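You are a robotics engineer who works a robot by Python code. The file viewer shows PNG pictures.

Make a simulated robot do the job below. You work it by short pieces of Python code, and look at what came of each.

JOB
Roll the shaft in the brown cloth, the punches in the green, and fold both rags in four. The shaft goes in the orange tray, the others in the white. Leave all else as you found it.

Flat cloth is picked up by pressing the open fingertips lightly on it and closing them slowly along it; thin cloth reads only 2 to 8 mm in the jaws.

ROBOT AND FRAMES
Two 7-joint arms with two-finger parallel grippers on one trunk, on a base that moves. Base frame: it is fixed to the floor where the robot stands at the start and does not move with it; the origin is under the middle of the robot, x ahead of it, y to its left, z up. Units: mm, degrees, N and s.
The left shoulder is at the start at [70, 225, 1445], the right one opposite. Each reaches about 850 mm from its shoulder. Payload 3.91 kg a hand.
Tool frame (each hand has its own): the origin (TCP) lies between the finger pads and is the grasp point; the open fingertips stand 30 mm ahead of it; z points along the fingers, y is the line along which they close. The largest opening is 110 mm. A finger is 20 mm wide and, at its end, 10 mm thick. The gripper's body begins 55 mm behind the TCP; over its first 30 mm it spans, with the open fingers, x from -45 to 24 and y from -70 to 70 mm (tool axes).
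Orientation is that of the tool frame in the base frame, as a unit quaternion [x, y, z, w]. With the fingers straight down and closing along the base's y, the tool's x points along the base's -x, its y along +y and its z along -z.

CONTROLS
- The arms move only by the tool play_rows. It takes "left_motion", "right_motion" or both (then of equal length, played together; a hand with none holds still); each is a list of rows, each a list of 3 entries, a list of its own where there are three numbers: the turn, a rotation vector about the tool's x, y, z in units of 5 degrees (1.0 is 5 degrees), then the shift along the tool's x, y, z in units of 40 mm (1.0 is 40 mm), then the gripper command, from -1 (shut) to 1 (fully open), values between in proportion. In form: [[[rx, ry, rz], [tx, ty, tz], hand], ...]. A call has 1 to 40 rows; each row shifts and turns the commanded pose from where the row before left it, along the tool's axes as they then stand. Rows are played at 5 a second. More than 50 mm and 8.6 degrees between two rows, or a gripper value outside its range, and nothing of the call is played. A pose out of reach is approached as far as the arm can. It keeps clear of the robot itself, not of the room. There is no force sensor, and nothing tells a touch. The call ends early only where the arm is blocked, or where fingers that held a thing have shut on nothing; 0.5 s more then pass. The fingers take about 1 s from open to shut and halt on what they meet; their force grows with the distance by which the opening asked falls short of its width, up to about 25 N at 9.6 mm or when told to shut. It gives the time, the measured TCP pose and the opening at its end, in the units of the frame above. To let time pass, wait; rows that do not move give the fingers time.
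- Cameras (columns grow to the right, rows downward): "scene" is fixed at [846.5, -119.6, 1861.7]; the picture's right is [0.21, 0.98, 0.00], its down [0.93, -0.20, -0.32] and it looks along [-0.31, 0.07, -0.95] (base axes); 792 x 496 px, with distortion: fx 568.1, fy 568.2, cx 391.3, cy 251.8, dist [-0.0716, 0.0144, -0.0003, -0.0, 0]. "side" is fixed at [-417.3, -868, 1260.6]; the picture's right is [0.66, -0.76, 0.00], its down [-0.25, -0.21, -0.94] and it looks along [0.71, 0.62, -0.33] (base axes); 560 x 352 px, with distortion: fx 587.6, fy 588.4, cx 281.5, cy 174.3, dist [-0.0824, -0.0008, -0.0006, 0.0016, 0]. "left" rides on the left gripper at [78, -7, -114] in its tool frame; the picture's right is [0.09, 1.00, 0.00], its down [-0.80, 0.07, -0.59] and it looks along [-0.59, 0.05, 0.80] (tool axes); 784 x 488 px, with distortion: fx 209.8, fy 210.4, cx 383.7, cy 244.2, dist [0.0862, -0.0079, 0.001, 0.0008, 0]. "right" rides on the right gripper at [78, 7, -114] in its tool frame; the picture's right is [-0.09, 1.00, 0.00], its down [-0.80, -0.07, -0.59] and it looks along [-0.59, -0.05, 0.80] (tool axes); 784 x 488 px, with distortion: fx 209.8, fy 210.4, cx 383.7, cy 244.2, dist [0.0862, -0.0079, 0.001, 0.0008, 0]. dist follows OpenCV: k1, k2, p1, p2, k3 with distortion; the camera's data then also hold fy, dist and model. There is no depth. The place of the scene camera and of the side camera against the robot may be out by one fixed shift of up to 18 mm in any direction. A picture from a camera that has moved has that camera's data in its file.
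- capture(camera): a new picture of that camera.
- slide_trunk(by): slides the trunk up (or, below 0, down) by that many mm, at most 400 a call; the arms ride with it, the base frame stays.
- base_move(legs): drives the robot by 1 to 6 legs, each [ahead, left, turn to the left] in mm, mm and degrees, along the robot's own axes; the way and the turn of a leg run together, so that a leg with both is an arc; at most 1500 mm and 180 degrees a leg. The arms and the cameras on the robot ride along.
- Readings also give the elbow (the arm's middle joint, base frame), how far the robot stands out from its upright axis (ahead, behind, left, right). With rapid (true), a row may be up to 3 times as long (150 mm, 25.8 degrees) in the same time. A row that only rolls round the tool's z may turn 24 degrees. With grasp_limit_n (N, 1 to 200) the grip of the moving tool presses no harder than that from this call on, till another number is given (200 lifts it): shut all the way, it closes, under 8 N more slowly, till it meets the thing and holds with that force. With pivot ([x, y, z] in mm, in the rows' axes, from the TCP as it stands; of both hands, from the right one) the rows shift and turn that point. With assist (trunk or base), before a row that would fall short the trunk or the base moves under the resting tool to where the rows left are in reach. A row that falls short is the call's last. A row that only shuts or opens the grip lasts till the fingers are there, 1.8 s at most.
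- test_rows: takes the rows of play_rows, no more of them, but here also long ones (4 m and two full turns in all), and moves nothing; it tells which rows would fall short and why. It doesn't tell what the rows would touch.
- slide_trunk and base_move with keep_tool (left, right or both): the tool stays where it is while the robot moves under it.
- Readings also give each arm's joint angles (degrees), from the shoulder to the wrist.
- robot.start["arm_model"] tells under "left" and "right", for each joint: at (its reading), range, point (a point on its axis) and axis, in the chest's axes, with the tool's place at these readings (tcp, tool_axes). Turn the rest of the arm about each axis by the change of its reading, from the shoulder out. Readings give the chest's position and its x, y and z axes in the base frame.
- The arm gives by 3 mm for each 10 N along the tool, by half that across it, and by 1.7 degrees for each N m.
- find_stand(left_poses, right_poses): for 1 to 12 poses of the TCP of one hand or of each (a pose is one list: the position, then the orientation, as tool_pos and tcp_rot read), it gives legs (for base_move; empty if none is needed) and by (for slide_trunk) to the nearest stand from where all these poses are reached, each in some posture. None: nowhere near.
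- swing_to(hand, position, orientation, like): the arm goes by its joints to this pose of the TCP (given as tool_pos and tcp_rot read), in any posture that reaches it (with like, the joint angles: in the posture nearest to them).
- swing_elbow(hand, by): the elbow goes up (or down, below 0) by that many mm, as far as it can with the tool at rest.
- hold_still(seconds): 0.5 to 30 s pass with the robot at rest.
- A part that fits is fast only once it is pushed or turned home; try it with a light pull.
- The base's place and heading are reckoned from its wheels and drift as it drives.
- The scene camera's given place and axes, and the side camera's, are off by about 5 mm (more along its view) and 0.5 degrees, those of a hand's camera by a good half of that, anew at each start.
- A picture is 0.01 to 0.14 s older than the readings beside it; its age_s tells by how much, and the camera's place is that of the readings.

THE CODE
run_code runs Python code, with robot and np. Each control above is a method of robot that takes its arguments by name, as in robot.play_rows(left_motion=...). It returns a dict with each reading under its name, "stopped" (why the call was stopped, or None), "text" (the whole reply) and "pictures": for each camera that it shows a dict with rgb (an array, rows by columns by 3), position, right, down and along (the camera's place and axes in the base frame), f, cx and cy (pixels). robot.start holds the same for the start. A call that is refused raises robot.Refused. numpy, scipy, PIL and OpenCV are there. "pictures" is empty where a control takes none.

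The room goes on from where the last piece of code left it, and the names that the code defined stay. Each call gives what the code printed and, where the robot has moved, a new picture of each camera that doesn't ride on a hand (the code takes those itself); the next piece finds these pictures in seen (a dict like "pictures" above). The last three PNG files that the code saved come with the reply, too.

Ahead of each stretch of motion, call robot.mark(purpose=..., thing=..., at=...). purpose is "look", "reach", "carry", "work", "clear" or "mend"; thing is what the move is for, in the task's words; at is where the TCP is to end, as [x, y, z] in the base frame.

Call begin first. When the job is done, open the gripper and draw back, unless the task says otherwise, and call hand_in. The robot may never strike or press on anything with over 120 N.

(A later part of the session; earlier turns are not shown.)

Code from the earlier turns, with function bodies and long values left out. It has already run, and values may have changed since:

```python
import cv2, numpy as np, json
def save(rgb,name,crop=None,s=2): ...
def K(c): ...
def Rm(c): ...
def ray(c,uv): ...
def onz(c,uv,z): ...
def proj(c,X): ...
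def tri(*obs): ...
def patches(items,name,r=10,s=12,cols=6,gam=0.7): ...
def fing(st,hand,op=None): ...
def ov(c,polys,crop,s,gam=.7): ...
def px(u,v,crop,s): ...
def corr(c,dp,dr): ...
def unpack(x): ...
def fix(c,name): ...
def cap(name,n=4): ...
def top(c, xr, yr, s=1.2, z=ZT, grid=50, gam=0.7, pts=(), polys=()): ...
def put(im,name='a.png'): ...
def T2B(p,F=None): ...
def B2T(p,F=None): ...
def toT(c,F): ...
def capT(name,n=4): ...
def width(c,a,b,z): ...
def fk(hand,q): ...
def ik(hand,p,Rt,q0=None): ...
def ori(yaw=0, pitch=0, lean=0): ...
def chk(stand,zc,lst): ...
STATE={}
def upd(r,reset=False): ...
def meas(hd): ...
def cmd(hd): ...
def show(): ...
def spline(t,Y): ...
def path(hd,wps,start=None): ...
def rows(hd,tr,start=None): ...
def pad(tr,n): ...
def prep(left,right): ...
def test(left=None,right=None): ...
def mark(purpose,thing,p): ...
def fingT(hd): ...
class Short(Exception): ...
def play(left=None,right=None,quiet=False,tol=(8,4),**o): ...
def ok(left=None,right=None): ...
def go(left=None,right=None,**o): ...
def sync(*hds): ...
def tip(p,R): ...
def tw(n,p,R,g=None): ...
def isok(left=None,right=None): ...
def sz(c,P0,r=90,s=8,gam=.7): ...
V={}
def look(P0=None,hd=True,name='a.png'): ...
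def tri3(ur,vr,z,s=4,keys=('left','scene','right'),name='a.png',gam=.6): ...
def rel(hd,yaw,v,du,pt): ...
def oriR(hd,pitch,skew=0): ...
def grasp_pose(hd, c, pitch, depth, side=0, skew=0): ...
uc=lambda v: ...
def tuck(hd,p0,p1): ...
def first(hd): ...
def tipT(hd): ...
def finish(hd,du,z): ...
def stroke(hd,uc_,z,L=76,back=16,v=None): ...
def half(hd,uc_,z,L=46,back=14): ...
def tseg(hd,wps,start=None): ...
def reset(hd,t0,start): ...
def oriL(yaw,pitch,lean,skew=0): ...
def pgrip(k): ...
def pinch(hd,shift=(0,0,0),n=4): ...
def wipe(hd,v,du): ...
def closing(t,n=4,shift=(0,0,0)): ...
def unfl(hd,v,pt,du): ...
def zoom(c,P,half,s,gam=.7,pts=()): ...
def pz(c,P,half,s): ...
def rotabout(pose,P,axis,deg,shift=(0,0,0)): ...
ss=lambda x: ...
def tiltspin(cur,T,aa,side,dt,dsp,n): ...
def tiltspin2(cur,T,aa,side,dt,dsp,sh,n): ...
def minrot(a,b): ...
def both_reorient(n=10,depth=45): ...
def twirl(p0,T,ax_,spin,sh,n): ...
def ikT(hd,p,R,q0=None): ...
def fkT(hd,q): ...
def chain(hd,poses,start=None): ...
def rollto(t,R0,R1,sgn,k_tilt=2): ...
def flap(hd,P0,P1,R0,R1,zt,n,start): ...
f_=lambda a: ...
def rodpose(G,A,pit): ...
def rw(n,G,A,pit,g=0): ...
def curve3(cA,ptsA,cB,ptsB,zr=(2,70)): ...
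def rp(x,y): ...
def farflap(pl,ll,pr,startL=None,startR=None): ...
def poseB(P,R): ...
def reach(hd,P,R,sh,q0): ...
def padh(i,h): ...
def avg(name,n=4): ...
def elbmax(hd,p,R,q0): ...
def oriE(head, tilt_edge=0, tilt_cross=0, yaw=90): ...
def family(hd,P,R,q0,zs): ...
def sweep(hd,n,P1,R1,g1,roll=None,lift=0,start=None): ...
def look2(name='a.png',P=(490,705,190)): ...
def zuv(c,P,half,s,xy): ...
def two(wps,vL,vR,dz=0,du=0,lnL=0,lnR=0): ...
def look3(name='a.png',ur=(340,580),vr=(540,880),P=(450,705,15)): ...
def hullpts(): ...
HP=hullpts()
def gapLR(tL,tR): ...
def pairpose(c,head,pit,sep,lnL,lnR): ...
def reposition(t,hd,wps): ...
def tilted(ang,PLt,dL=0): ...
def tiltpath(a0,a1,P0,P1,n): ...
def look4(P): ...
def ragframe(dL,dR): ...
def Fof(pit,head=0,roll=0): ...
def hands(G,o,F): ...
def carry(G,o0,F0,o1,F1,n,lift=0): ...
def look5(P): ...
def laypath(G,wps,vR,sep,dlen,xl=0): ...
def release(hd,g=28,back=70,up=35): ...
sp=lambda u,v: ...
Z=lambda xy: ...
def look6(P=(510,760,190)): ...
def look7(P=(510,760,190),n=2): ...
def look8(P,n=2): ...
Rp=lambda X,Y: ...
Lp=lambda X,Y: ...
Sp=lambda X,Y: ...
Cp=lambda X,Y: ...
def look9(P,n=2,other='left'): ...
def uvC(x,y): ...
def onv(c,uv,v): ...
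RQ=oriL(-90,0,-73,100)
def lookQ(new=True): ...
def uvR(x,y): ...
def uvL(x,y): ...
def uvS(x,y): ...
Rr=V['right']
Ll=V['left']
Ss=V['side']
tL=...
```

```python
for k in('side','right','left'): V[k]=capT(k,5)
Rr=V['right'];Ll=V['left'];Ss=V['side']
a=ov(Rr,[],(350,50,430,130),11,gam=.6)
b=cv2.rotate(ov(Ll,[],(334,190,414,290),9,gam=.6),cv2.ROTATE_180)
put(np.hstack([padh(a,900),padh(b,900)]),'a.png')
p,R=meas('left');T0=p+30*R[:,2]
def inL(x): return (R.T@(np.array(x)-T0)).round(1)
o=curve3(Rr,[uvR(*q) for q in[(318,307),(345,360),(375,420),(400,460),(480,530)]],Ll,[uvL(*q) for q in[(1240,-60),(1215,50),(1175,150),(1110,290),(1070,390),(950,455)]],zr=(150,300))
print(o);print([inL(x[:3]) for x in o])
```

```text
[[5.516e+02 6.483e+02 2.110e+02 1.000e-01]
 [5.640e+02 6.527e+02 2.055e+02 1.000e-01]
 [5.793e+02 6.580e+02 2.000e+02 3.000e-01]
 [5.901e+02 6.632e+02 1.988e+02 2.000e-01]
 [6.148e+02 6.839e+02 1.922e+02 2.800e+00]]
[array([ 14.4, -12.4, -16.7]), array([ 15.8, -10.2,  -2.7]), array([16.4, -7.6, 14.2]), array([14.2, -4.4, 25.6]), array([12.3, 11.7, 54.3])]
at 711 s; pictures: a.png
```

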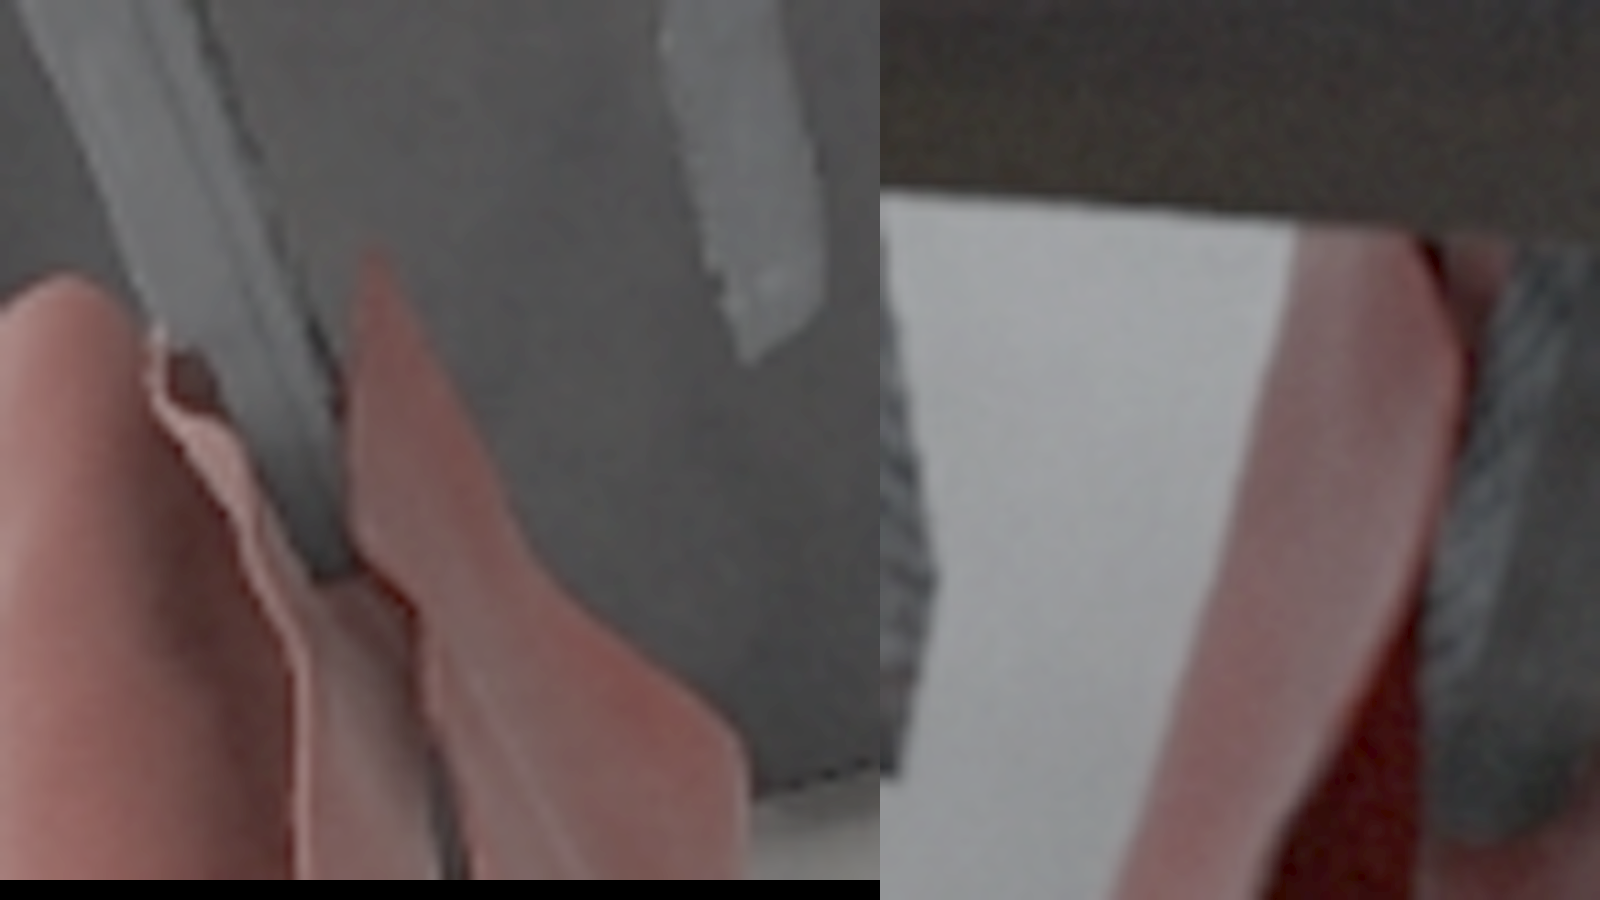

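```python
p,R=cmd('left')
p1=p+4*R[:,2]-3*R[:,1]
t=path('left',[(1,p1,R,40)])
tL=closing(t,5,shift=-6*R[:,1])
tL=t+tL+[tL[-1]]*2
mark('reach','red rag',list(tL[-1][0]+30*R[:,2]))
go(tL,None)
lookQ()
```

```text
rows 9 took 2.6
t 713.3 stopped None chest z 1287.4
left [546.3 650.7 227.8] -cmd [ 1.2 -1.1 -0.8] [ 0.1  0.4 -0.2] open 2.1 q [60, 18, -100, 96, 44, -64, 53] elb [182. 905. 338.]
right [588.  634.  455.2] -cmd [-0.8 -1.9  0.9] [ 0.2 -0.  -0.3] open 1.8 q [132, 1, -127, 58, -82, 41, 165] elb [339. 413. 678.]
at 714 s; pictures: scene, side, a.png
```

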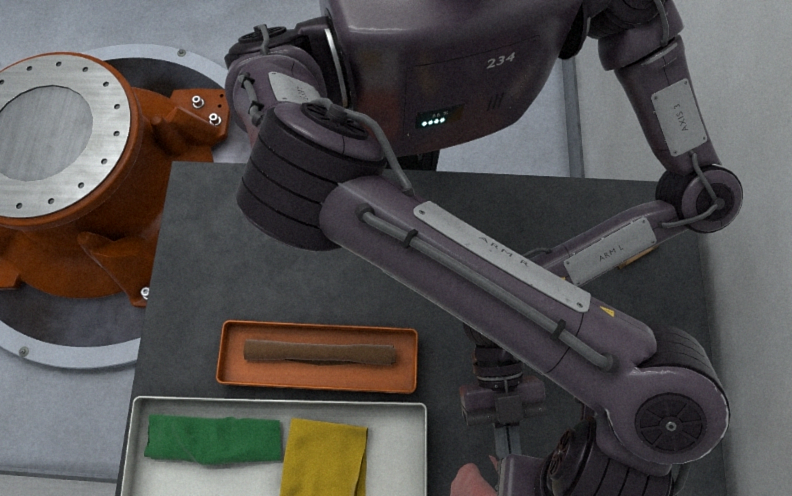

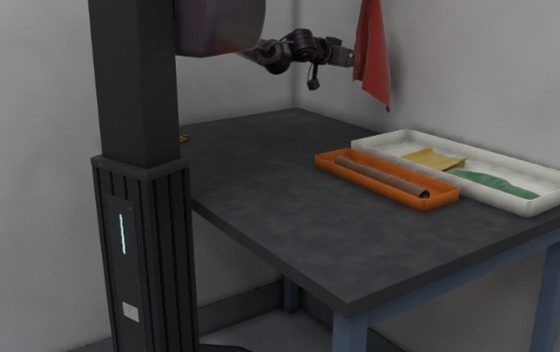

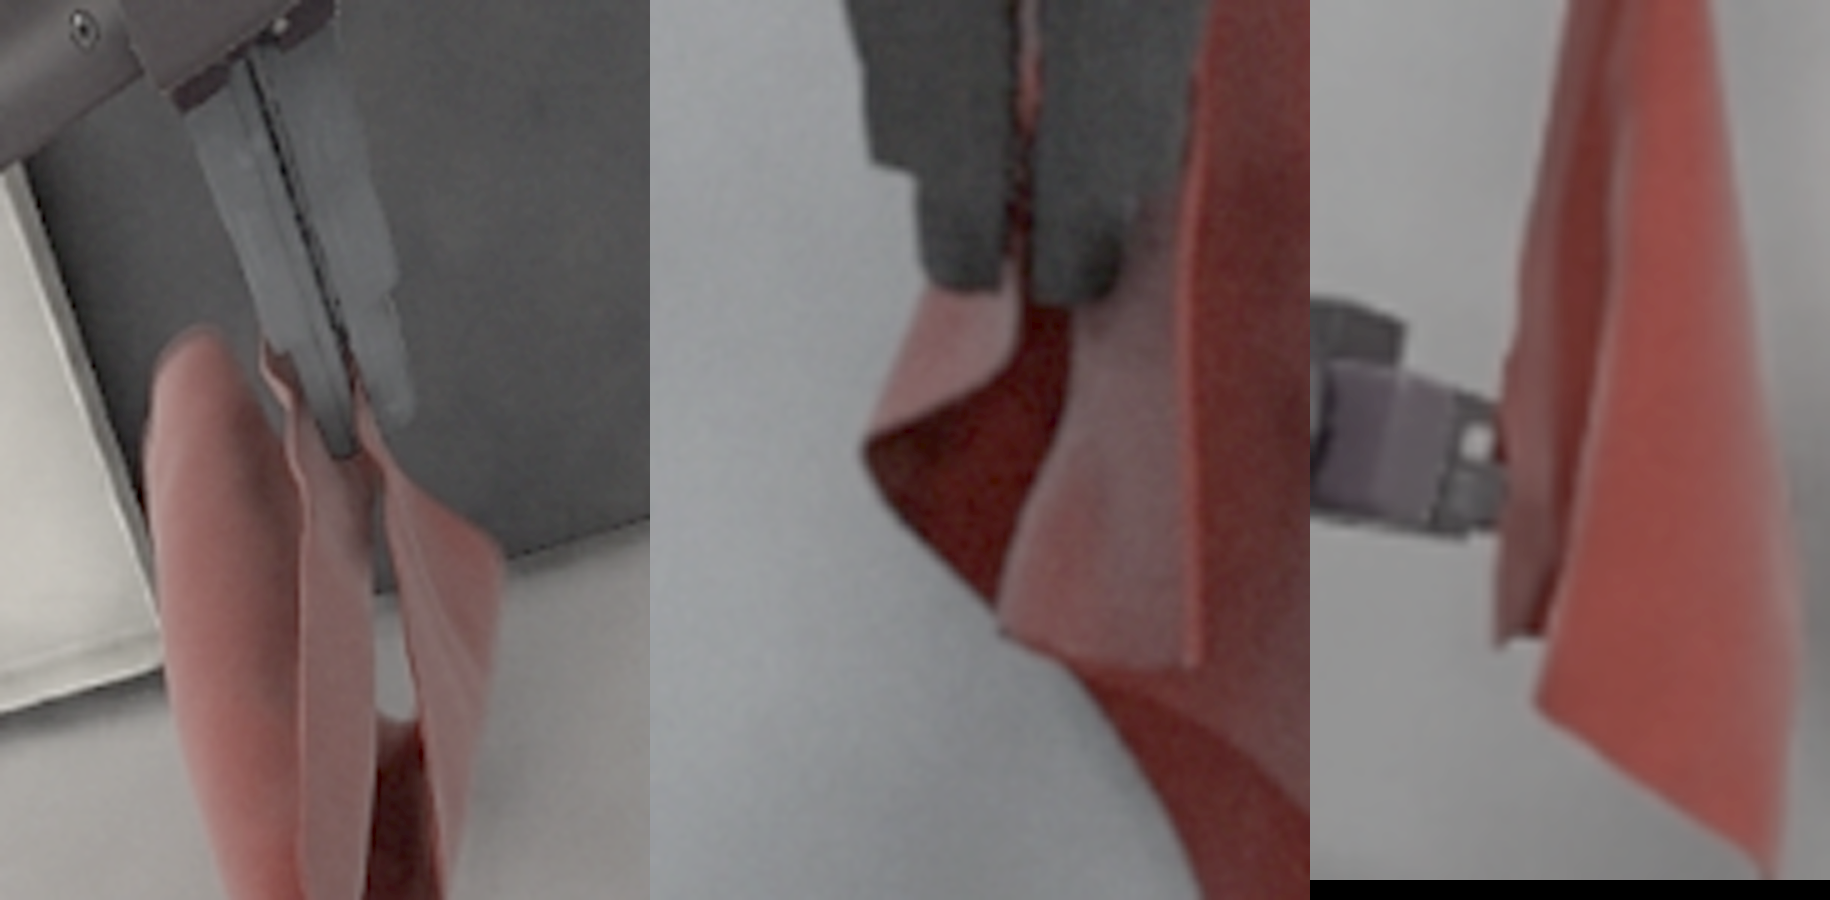

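```python
ss=lambda x:(lambda y:y*y*(3-2*y))(np.clip(x,0,1))
pl,Rl0=cmd('left');pr,Rr0=cmd('right');TL0=pl+30*Rl0[:,2];TR0=pr+30*Rr0[:,2];print(TL0,TR0)
def spread(n,uL=410,vL=812,vR=586,z=330,pit=24,lnR=22,lnL=0):
    L=[];Rr_=[]
    for i in range(1,n+1):
        f=i/n;s=ss(f);s=.5*s+.5*f
        a=TL0+(np.array([uL,vL,z])-TL0)*np.array([ss(f),ss(f),ss(f/.8)])
        b=TR0+(np.array([uL,vR,z])-TR0)*np.array([ss(f),ss(f),ss((f-.25)/.75)])
        Ra=oriL(-90,pit*s,-73+(lnL+73)*s,100*(1-s));Rb=oriL(90,pit*s,12+(lnR-12)*s,-98*(1-s))
        L.append((a-30*Ra[:,2],Ra,0));Rr_.append((b-30*Rb[:,2],Rb,0))
    return L,Rr_
tL,tR=spread(26)
test(tL,tR);print(gapLR(tL,tR))
print([int(np.linalg.norm(a[0]+30*a[1][:,2]-b[0]-30*b[1][:,2])) for a,b in zip(tL,tR)])
q=np.array(STATE['left_joint angles'],float)
for i in range(1,26,3):
    o=elbmax('left',tL[i][0],tL[i][1],q);q=o[0];print(o)
print(np.allclose(oriL(-90,24,0,0),ori(-90,24,0)),np.abs(oriL(90,24,22,0)-ori(90,24,22)).max())
```

```text
[573.32993895 656.80097254 219.83051318] [595. 635. 425.]
left_motion 26 max step 15.0 mm 5.5 deg
right_motion 26 max step 13.6 mm 5.0 deg
every row is in reach
[210, 200, 190, 179, 168, 149, 130, 111, 94, 85, 77, 69, 65, 63, 60, 62, 66, 77, 91, 105, 119, 133, 145, 156, 165, 171]
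[206, 204, 202, 198, 194, 190, 186, 181, 175, 171, 166, 164, 162, 163, 166, 171, 177, 184, 192, 199, 206, 213, 218, 222, 225, 225]
(array([ 49.,  22., -84., 100.,  33., -59.,  45.]), np.float64(0.0), array([144., 912., 300.]), 931, array([365., 639., 299.]))
(array([ 33.,  23., -56., 108.,   1., -57.,  41.]), np.float64(0.0), array([ 91., 903., 257.]), 972, array([363., 681., 337.]))
(array([ 37.,  25., -40., 109., -50., -53.,  67.]), np.float64(0.0), array([105., 919., 276.]), 988, array([363., 729., 386.]))
(array([ 50.,  27., -37., 106., -80., -40.,  79.]), np.float64(0.0), array([137., 941., 322.]), 991, array([366., 770., 437.]))
(array([ 71.,  38., -55., 106., -82., -18.,  79.]), np.float64(0.0), array([140., 991., 419.]), 1001, array([368., 798., 482.]))
(array([ 89.,  43., -71., 107., -82.,  -4.,  71.]), np.float64(0.0), array([ 129., 1008.,  491.]), 1008, array([362., 812., 515.]))
(array([101.,  45., -81., 110., -82.,   1.,  62.]), np.float64(0.0), array([ 114., 1013.,  533.]), 1015, array([348., 817., 531.]))
(array([106.,  47., -87., 114., -82.,   1.,  55.]), np.float64(0.0), array([ 101., 1016.,  550.]), 1020, array([331., 816., 533.]))
(array([109.,  48., -89., 116., -82.,  -1.,  50.]), np.float64(0.0), array([  96., 1017.,  557.]), 1023, array([321., 812., 531.]))
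True 0.0
at 714 s; pictures: scene, side
```

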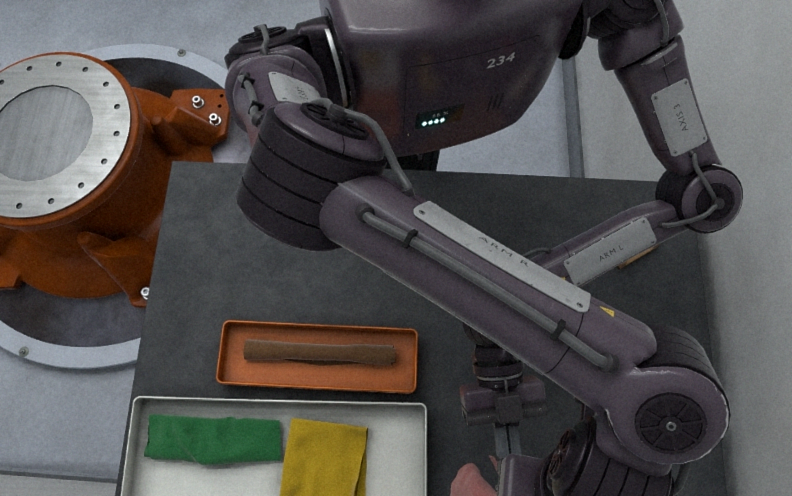

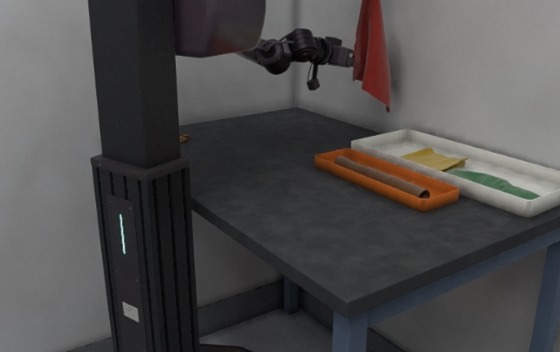

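```python
def spread(n,uL=410,vL=812,vR=586,z=330,pit=24,lnR=22,lnL=0):
    L=[];Rr_=[]
    for i in range(1,n+1):
        f=i/n;s=ss(f);s=.5*s+.5*f
        a=TL0+(np.array([uL,vL,z])-TL0)*np.array([ss(f),ss(f/.82),ss(f/.9)])
        b=TR0+(np.array([uL,vR,z])-TR0)*np.array([ss(f),ss(f),ss((f-.25)/.75)])
        Ra=oriL(-90,pit*s,-73+(lnL+73)*s,100*(1-s));Rb=oriL(90,pit*s,12+(lnR-12)*s,-98*(1-s))
        L.append((a-30*Ra[:,2],Ra,0));Rr_.append((b-30*Rb[:,2],Rb,0))
    return L,Rr_
tL,tR=spread(26)
g=gapLR(tL,tR);print(g)
d=[int(np.linalg.norm(a[0]+30*a[1][:,2]-b[0]-30*b[1][:,2])) for a,b in zip(tL,tR)];print(d)
q=np.array(STATE['left_joint angles'],float);E=[]
for i in range(1,26,2):
    o=elbmax('left',tL[i][0],tL[i][1],q);q=o[0];E.append(o[3])
print(E)
if min(g)>70 and max(d)<=228 and max(E)<=1040 and isok(tL,tR):
    mark('work','red rag',[410,812,330])
    go(tL,tR)
    for k in('side','right','left','scene'): V[k]=capT(k,2)
    put(np.hstack([ov(V['left'],[],(200,0,570,330),2.4,gam=.6),ov(V['right'],[],(200,0,570,330),2.4,gam=.6)]),'a.png')
```

```text
[210, 201, 192, 181, 170, 152, 136, 120, 108, 102, 96, 89, 89, 87, 85, 88, 94, 103, 114, 125, 134, 143, 151, 159, 165, 171]
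[207, 205, 203, 201, 199, 196, 195, 192, 190, 188, 187, 187, 189, 192, 195, 200, 205, 210, 215, 219, 221, 223, 224, 225, 225, 225]
[932, 961, 985, 994, 998, 1003, 1010, 1015, 1018, 1020, 1022, 1022, 1023]
rows 26 took 7.0
t 720.3 stopped None chest z 1286.8
left [398.7 811.1 357. ] -cmd [ 0.9 -0.9 -0.4] [0.2 0.  0. ] open 2.1 q [110, 48, -90, 117, -82, 0, 51] elb [  94. 1015.  559.]
right [397.2 573.9 355.6] -cmd [-1.4 -0.9  0.2] [ 0.3 -0.1 -0.1] open 1.8 q [145, 40, -122, 139, -53, 0, 113] elb [323. 205. 677.]
at 722 s; pictures: scene, side, a.png
```

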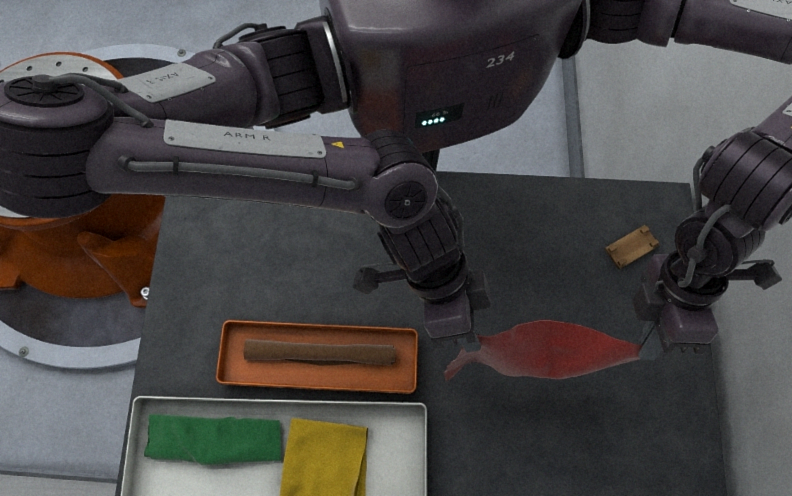

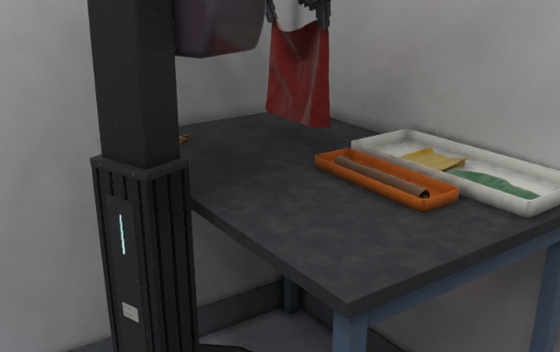

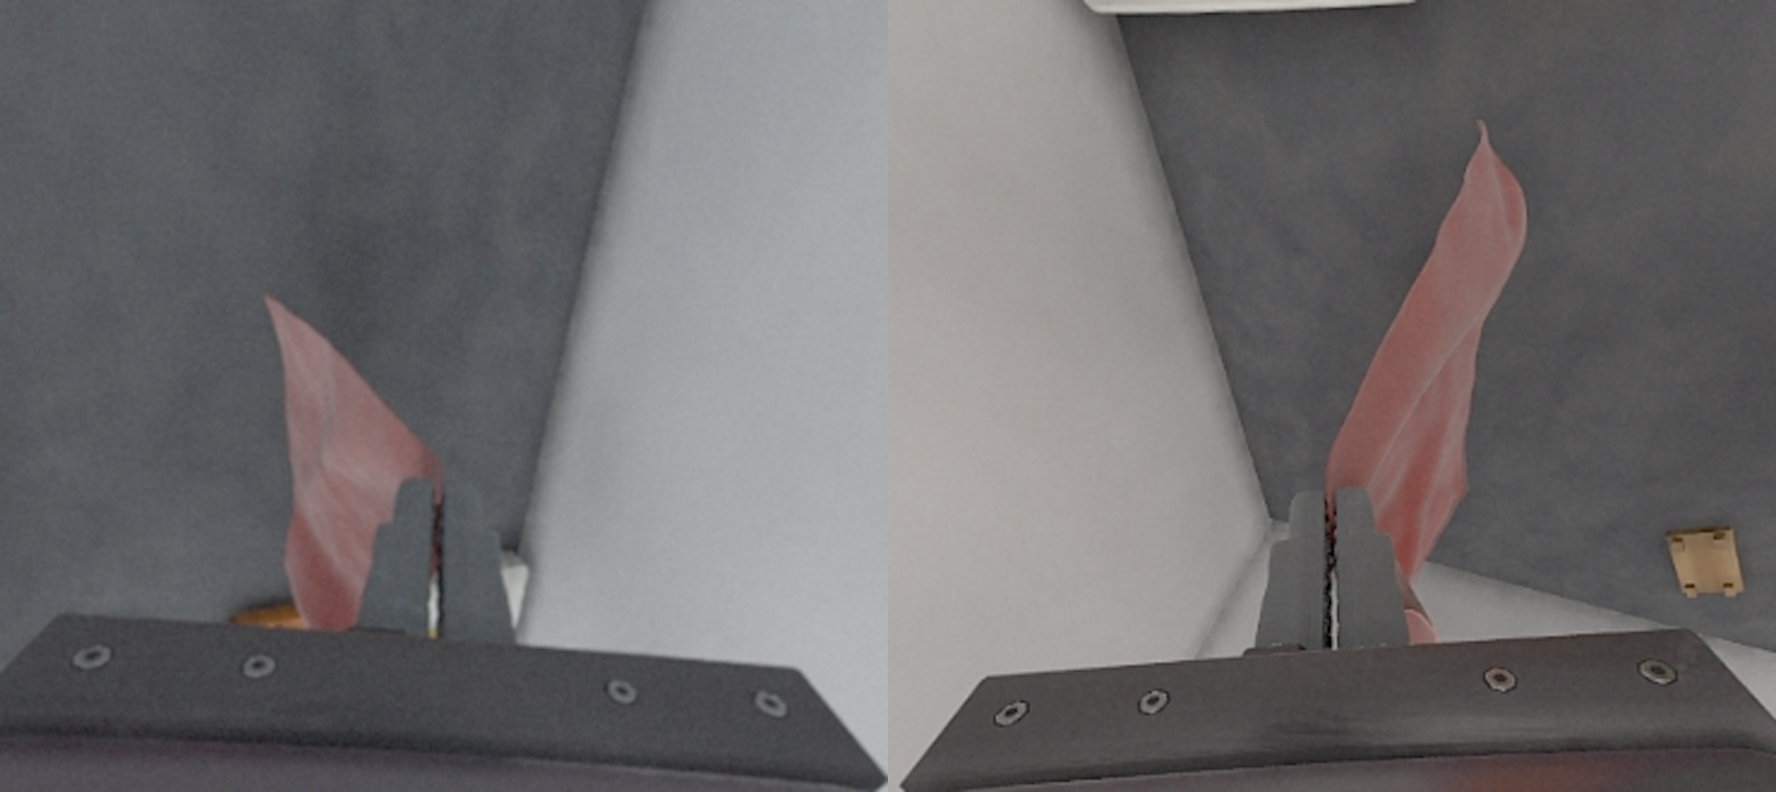

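```python
for k in('side','right','left','scene'): V[k]=capT(k,5)
a=ov(V['side'],[],(250,0,345,140),7,gam=.6)
b=ov(V['scene'],[],(420,290,690,410),4,gam=.6)
put(np.hstack([a,padh(b,980)]),'a.png')
def onu(c,uv,u):
    d=ray(c,uv)[0];o=np.array(c['position'],float);return (o+d*(u-o[0])/d[0]).round(1)
```

```text
at 722 s; pictures: a.png
```

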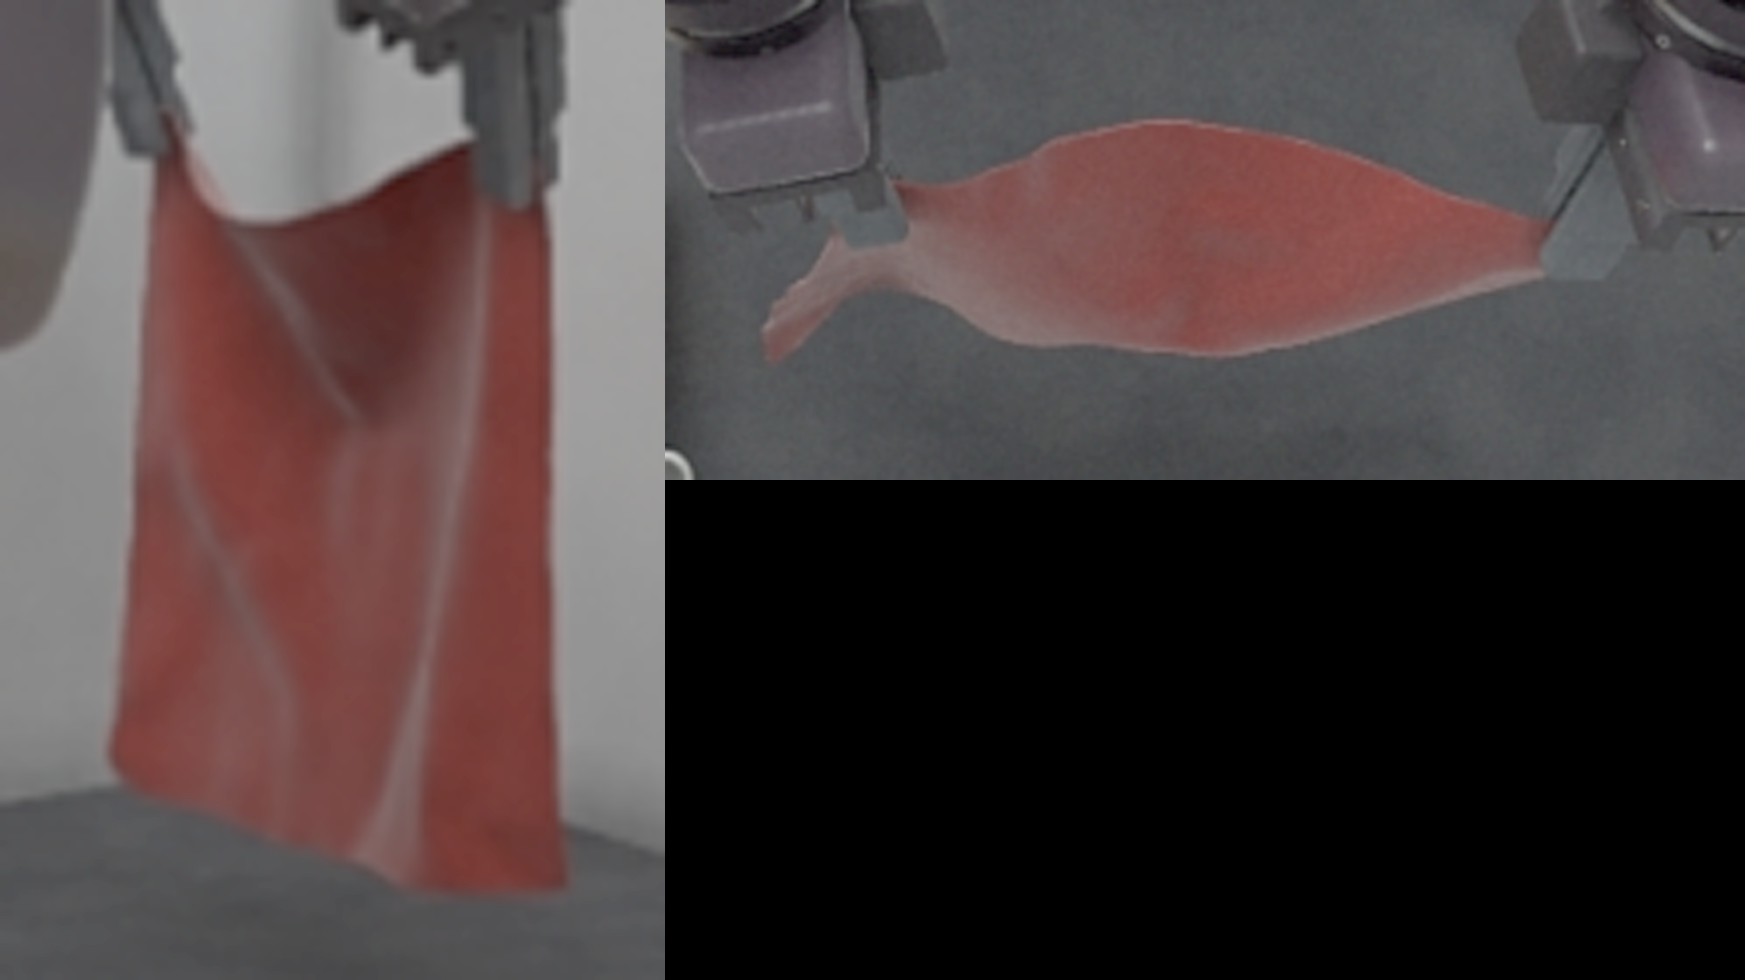

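```python
uS=lambda x,y:(250+(x+.5)/7-.5,(y+.5)/7-.5)
uC=lambda x,y:(420+(x-665+.5)/4-.5,290+(y+.5)/4-.5)
Ss=V['side'];Sc=V['scene']
o=curve3(Sc,[uC(*q) for q in[(897,180),(940,184),(1000,168),(1050,143),(1110,128),(1170,121),(1260,131),(1350,157),(1450,196),(1540,222)]],Ss,[uS(*q) for q in[(480,138),(440,150),(390,178),(340,207),(290,221),(245,222),(215,207),(190,165),(172,120)]],zr=(290,360))
print(o);print(np.linalg.norm(np.diff(o[:,:3],axis=0),axis=1).sum(),np.linalg.norm(o[0,:3]-o[-1,:3]))
uL=lambda x,y:(200+(x+.5)/2.4-.5,(y+.5)/2.4-.5)
uR=lambda x,y:(200+(x-888+.5)/2.4-.5,(y+.5)/2.4-.5)
print('bottom right',tri((Ss,uS(568,885)),(V['right'],uR(1480,120))),tri((Ss,uS(568,885)),(Sc,uC(770,362))))
print('bottom left',tri((Ss,uS(110,760)),(V['left'],uL(267,296))),tri((V['right'],uR(1467,490)),(V['left'],uL(267,296))))
for hd in('left','right'):
    p,R=meas(hd);print(p+30*R[:,2])
```

```text
[[4.001e+02 5.878e+02 3.458e+02 1.000e+00]
 [4.005e+02 6.018e+02 3.438e+02 1.000e-01]
 [3.927e+02 6.230e+02 3.342e+02 1.000e-01]
 [3.813e+02 6.422e+02 3.218e+02 1.000e-01]
 [3.739e+02 6.642e+02 3.142e+02 1.000e-01]
 [3.702e+02 6.852e+02 3.120e+02 1.000e-01]
 [3.729e+02 7.149e+02 3.148e+02 1.000e-01]
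 [3.824e+02 7.418e+02 3.240e+02 0.000e+00]
 [3.958e+02 7.711e+02 3.328e+02 0.000e+00]
 [4.048e+02 7.968e+02 3.412e+02 1.300e+00]]
231.91825685350207 209.1034433002001
bottom right (array([427.8, 572.2,  78.9]), [2.3, 2.3]) (array([432.1, 573.9,  77.7]), [0.1, 0.1])
bottom left (array([400.7, 830.4,  81.7]), [2.3, 2.3]) (array([396.5, 829.3,  83.8]), [5.8, 5.8])
[410.87351766 811.17308023 329.59379314]
[408.6026859  585.26997489 330.26497315]
at 722 s; pictures: none, as the robot has not moved
```

```python
tL,tR=two([(6,394,280,20),(3,404,240,18),(4,480,168,24),(5,575,117,30),(3,545,113,30)],826,583,lnR=22)
q=np.array(STATE['left_joint angles'],float);E=[]
for i in range(1,len(tL),2):
    o=elbmax('left',tL[i][0],tL[i][1],q);q=o[0];E.append(o[3])
print(E);test(tL,tR)
if max(E)<=1040 and isok(tL,tR):
    mark('work','red rag',[545,826,113])
    go(tL,tR)
    for k in('side','right','left','scene'): V[k]=capT(k,4)
    put(np.hstack([top(V['left'],(330,620),(520,890),2.4,z=2,gam=.6),top(V['right'],(330,620),(520,890),2.4,z=2,gam=.6)]),'a.png')
    put(ov(V['side'],[],(240,30,400,180),6,gam=.6),'b.png')
```

```text
[1025, 1027, 1028, 1025, 1020, 1009, 995, 973, 960, 973]
left_motion 21 max step 29.5 mm 2.0 deg
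right_motion 21 max step 29.6 mm 2.0 deg
every row is in reach
rows 21 took 6.5
t 726.8 stopped None chest z 1287.2
left [531.4 825.5 138.6] -cmd [ 1.4 -0.5 -0.4] [0.1 0.  0.1] open 2.1 q [90, 32, -113, 86, -42, -15, 32] elb [175. 971. 481.]
right [529.5 571.9 137.7] -cmd [-1.6  0.2  0.6] [ 0.3  0.  -0.3] open 1.8 q [96, 44, -124, 110, -30, -30, 68] elb [403. 217. 500.]
at 727 s; pictures: scene, side, a.png, b.png
```

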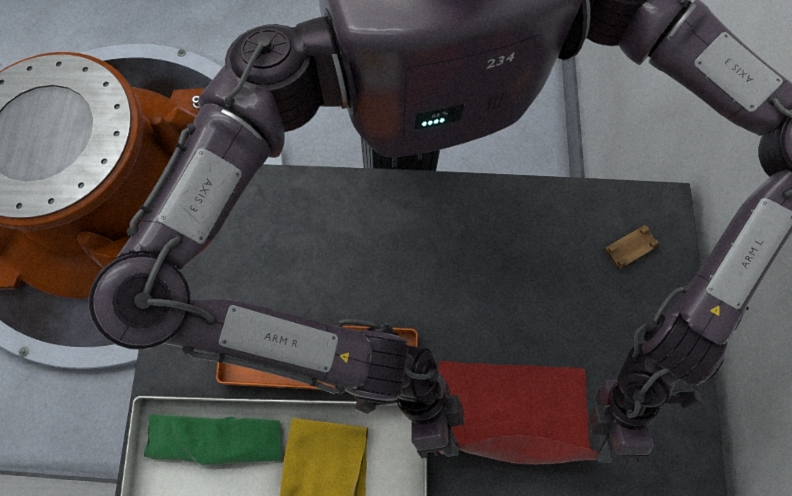

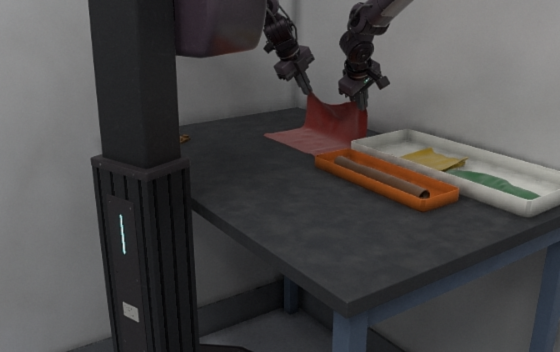

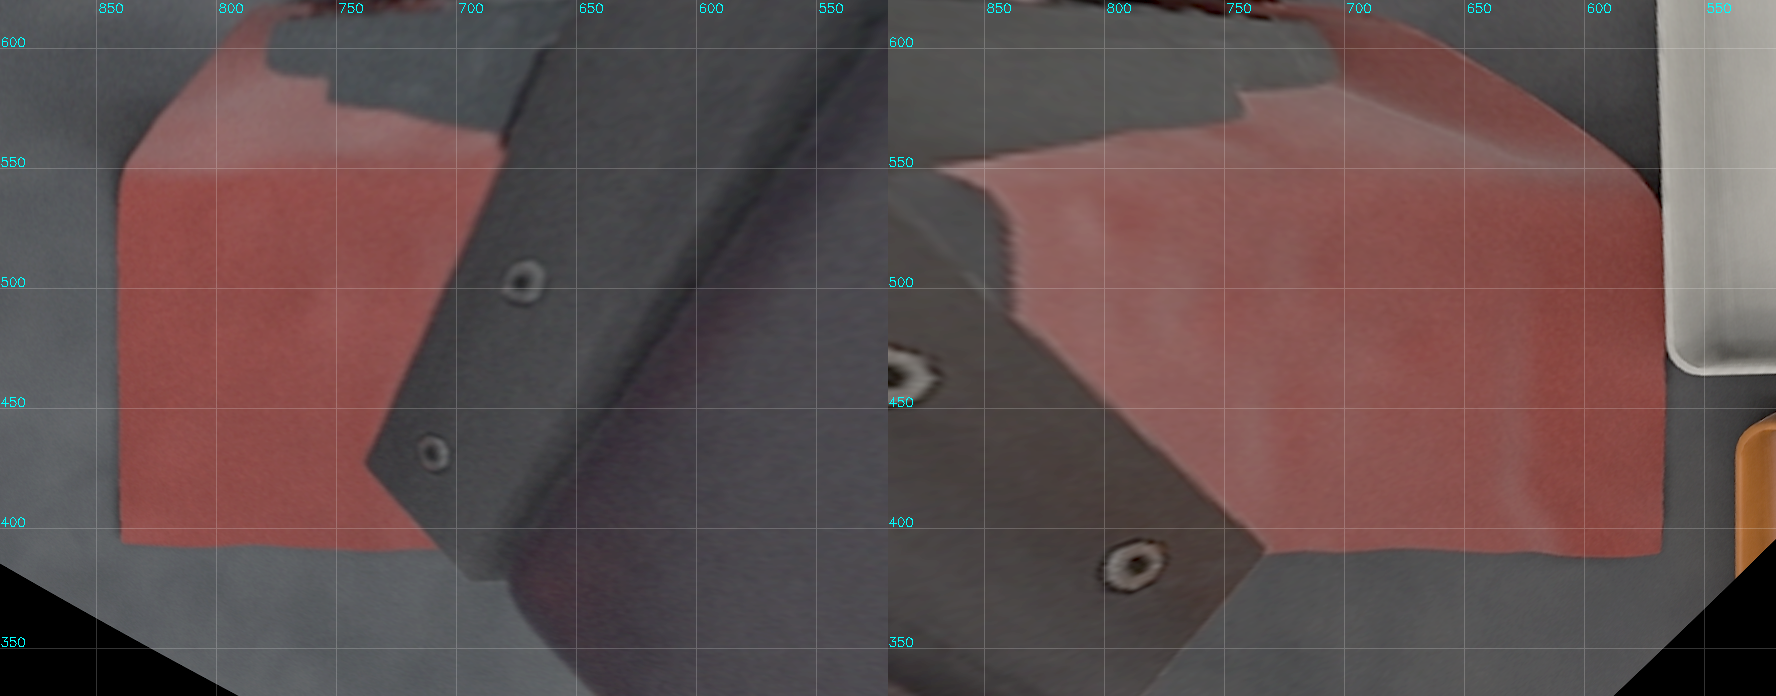

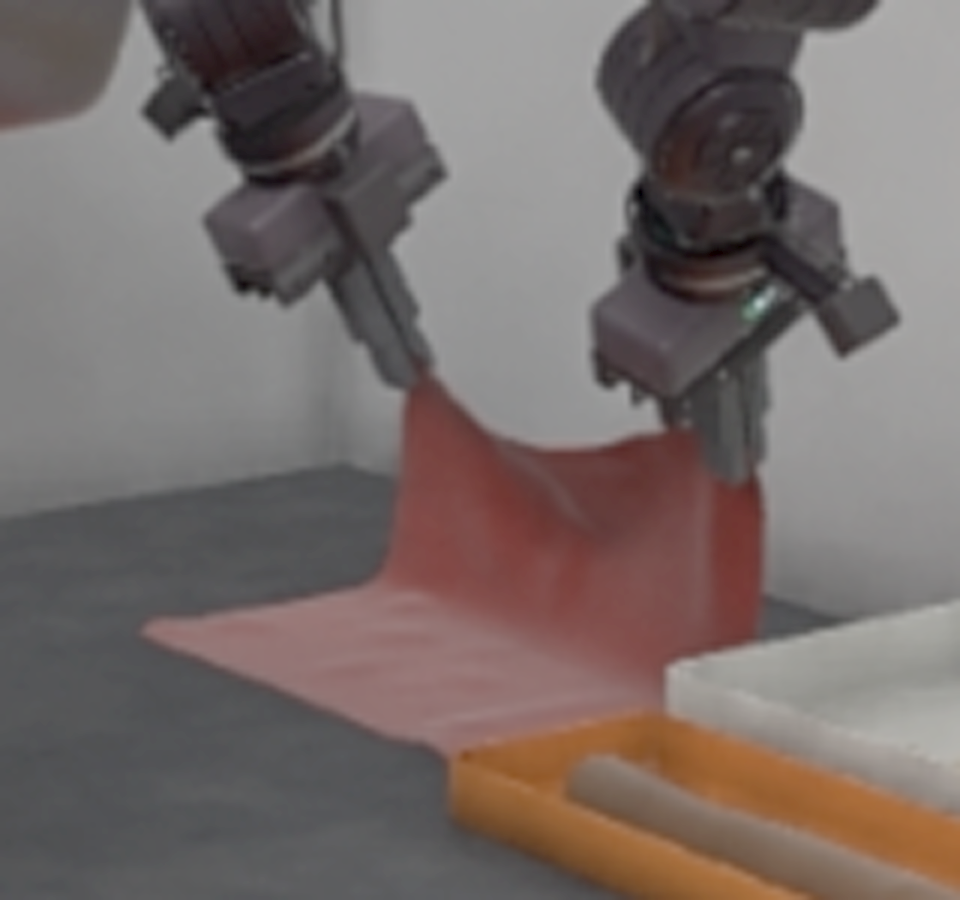

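```python
put(ov(V['scene'],[],(430,350,630,480),7,gam=.6),'a.png')
put(np.hstack([ov(V['left'],[],(300,130,450,290),5.5,gam=.6),ov(V['right'],[],(320,130,470,290),5.5,gam=.6)]),'b.png')
```

```text
at 727 s; pictures: a.png, b.png
```

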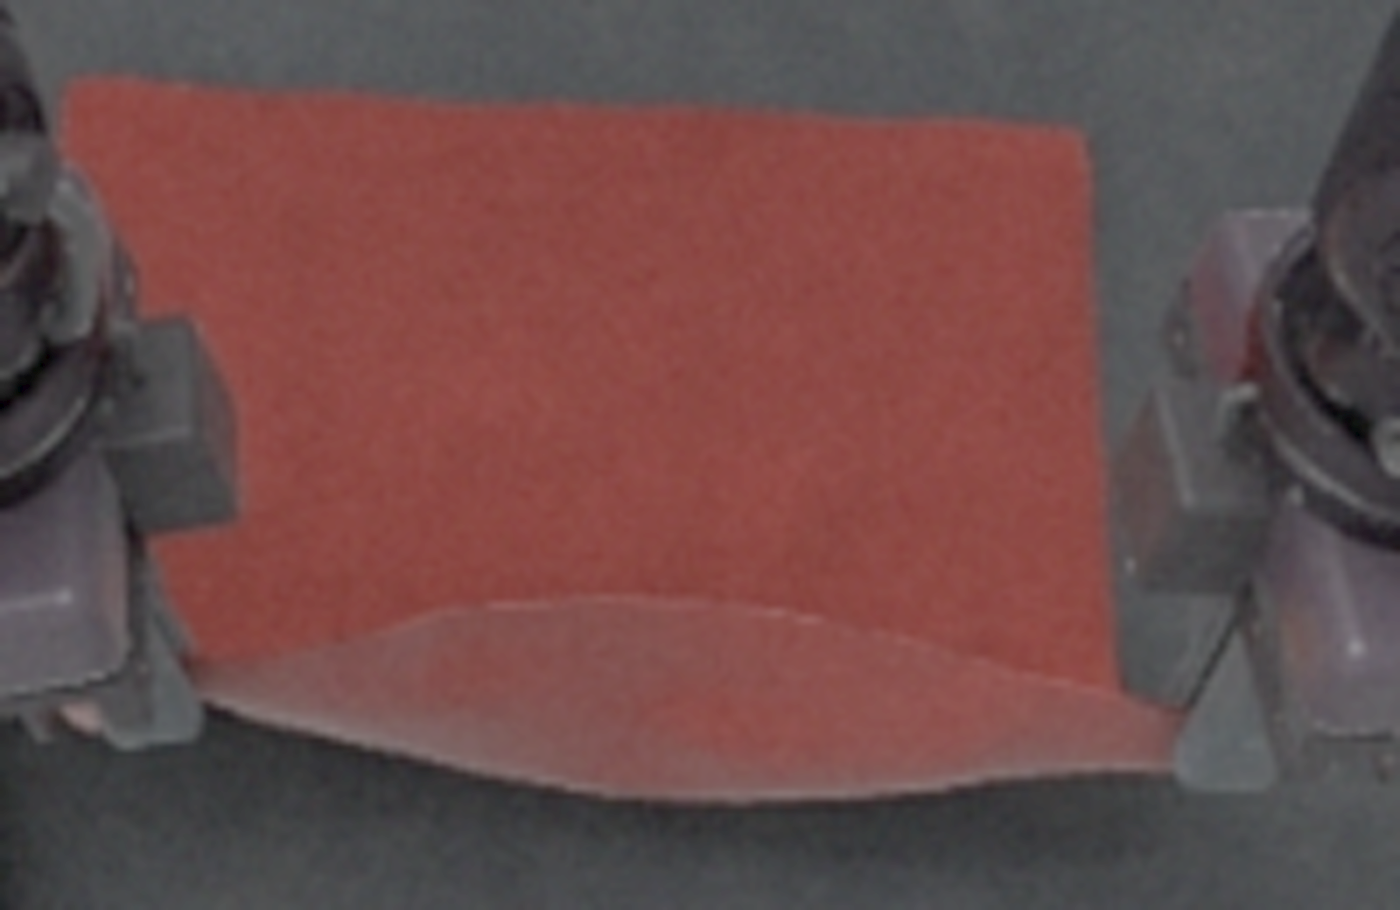

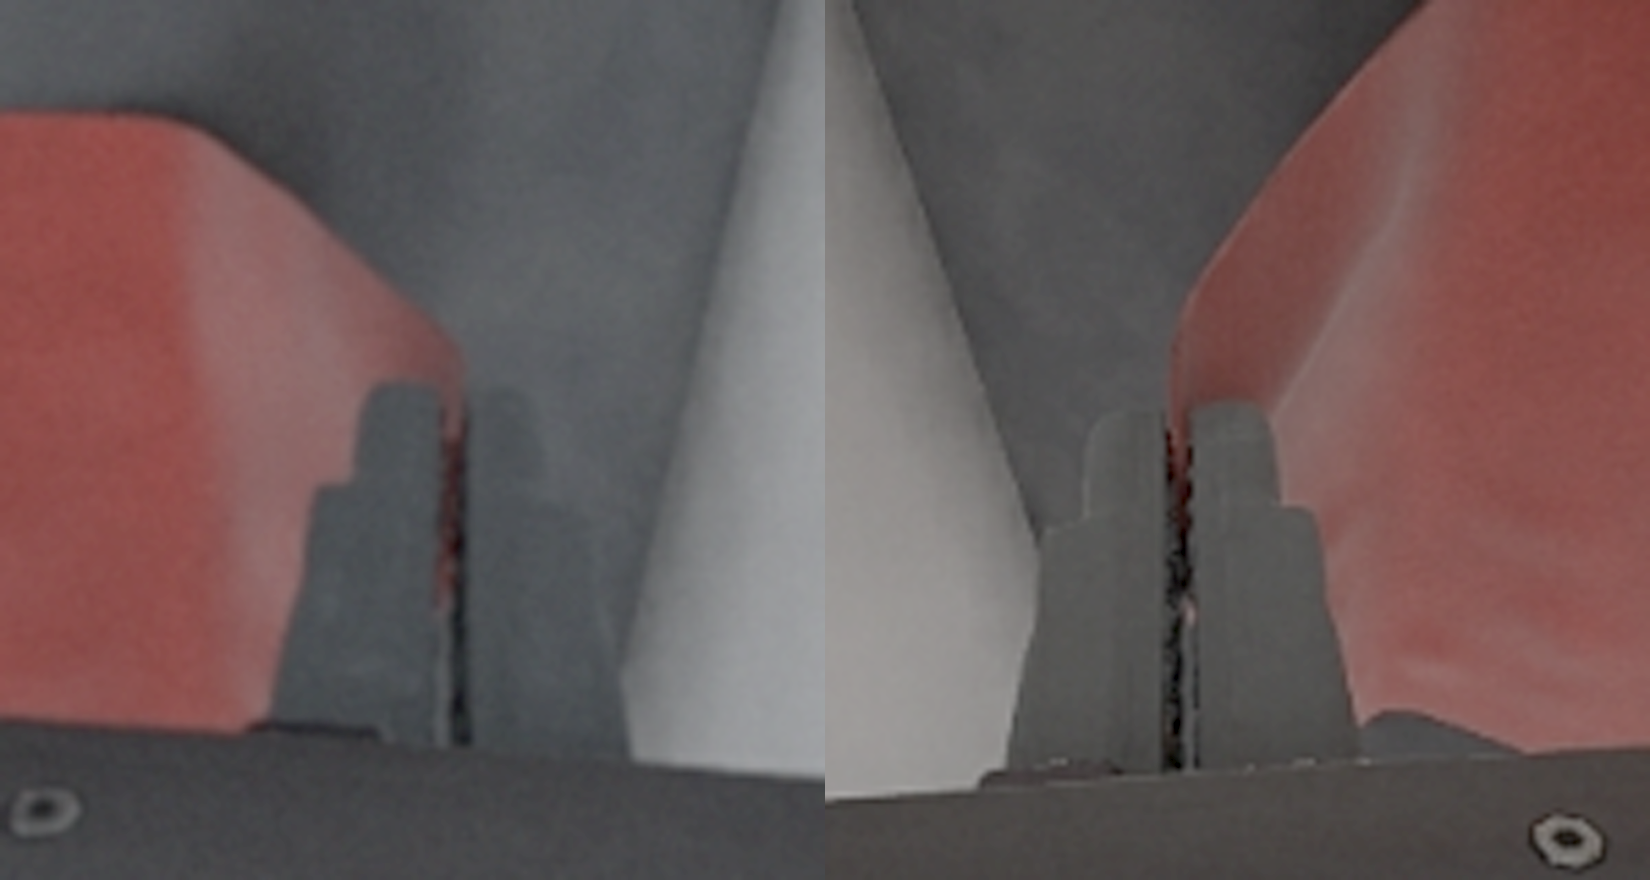

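```python
uS=lambda x,y:(240+(x+.5)/6-.5,30+(y+.5)/6-.5)
uC=lambda x,y:(430+(x+.5)/7-.5,350+(y+.5)/7-.5)
Ss=V['side'];Sc=V['scene']
o=curve3(Sc,[uC(*q) for q in[(195,662),(300,648),(380,630),(450,610),(540,599),(630,596),(720,604),(810,619),(920,646),(1030,673),(1120,693),(1182,714)]],Ss,[uS(*q) for q in[(700,428),(660,432),(620,442),(570,449),(530,446),(495,436),(470,412),(440,380),(425,362)]],zr=(70,140))
print(o);print(np.linalg.norm(np.diff(o[:,:3],axis=0),axis=1).sum(),np.linalg.norm(o[0,:3]-o[-1,:3]))
print([onz(Sc,uC(*q),2).round(1) for q in[(68,80),(1083,130)]])
```

```text
[[5.357e+02 5.892e+02 1.272e+02 1.500e+00]
 [5.318e+02 6.135e+02 1.222e+02 1.000e-01]
 [5.272e+02 6.327e+02 1.158e+02 0.000e+00]
 [5.221e+02 6.497e+02 1.108e+02 1.000e-01]
 [5.189e+02 6.715e+02 1.058e+02 1.000e-01]
 [5.174e+02 6.930e+02 1.032e+02 1.000e-01]
 [5.185e+02 7.141e+02 1.030e+02 1.000e-01]
 [5.212e+02 7.341e+02 1.065e+02 0.000e+00]
 [5.264e+02 7.579e+02 1.125e+02 1.000e-01]
 [5.316e+02 7.812e+02 1.190e+02 1.000e-01]
 [5.354e+02 8.001e+02 1.240e+02 6.000e-01]
 [5.396e+02 8.147e+02 1.225e+02 2.500e+00]]
235.2362243338289 225.58268993874506
[array([390. , 568.3,   2. ]), array([392.6, 839.2,   2. ])]
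at 727 s; pictures: none, as the robot has not moved
```

```python
W=[(4,500,103,33),(3,454,75,36),(3,422,41,39),(4,414.5,12.5,40)]
L=[];Rq=[]
for i,(n,u,z,pit) in enumerate(W):
    k=[.4,.8,1,1][i]
    L.append(tw(n,[u,829,z],ori(-90,pit,0)));Rq.append(tw(n,[u-6*k,580,z+1.5*k],ori(90,pit,22)))
tL,tR=path('left',L),path('right',Rq)
for t in(tL[-1],tR[-1],tR[-5],tR[-8]):
    X=HP@t[1].T+t[0];m=(X[:,0]>330)&(X[:,1]<535);m2=(X[:,0]>465)&(X[:,1]<555)
    print(X[:,2].min().round(1),X[m,2].min().round(1) if m.any() else None,X[m2,2].min().round(1) if m2.any() else None)
q=np.array(STATE['left_joint angles'],float);E=[]
for i in range(1,len(tL),2):
    o=elbmax('left',tL[i][0],tL[i][1],q);q=o[0];E.append(o[3])
print(E);test(tL,tR)
```

```text
32.6 None None
22.5 48.2 None
52.7 65.3 None
91.5 91.5 None
[995, 1010, 1021, 1027, 1029, 1026, 1024]
left_motion 14 max step 19.9 mm 1.1 deg
right_motion 14 max step 20.5 mm 1.1 deg
every row is in reach
at 727 s; pictures: scene, side
```

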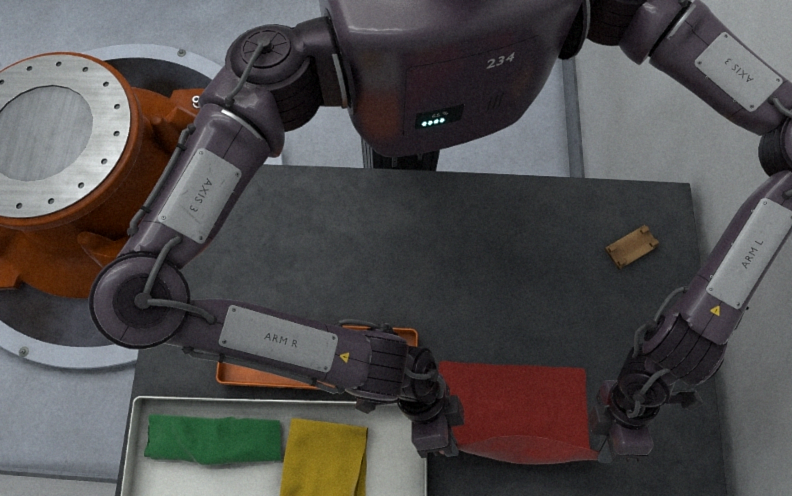

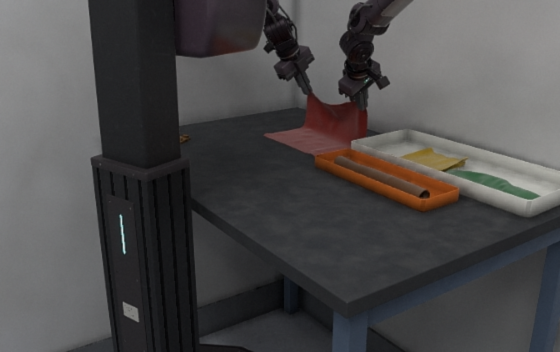

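```python
mark('work','red rag',[414.5,829,12.5])
go(tL,tR)
for k in('side','right','left','scene'): V[k]=capT(k,4)
put(np.hstack([top(V['left'],(350,570),(700,880),4.5,z=3,gam=.6),top(V['right'],(350,570),(530,710),4.5,z=3,gam=.6)]),'a.png')
put(np.hstack([ov(V['scene'],[],(420,330,630,460),4.5,gam=.6),padh(ov(V['side'],[],(240,90,380,175),6,gam=.6),585)]),'b.png')
```

```text
rows 14 took 4.0
t 730.8 stopped None chest z 1286.0
left [395.6 829.1  35.5] -cmd [0.3 0.1 0. ] [0.1 0.4 0.3] open 2.1 q [75, 50, -124, 106, -5, -36, 11] elb [  84. 1021.  422.]
right [389.1 570.2  36. ] -cmd [-1.5  1.4  0.7] [ 0.1  0.1 -0.3] open 1.8 q [70, 37, -135, 115, 20, -62, 32] elb [395. 243. 390.]
at 731 s; pictures: scene, side, a.png, b.png
```

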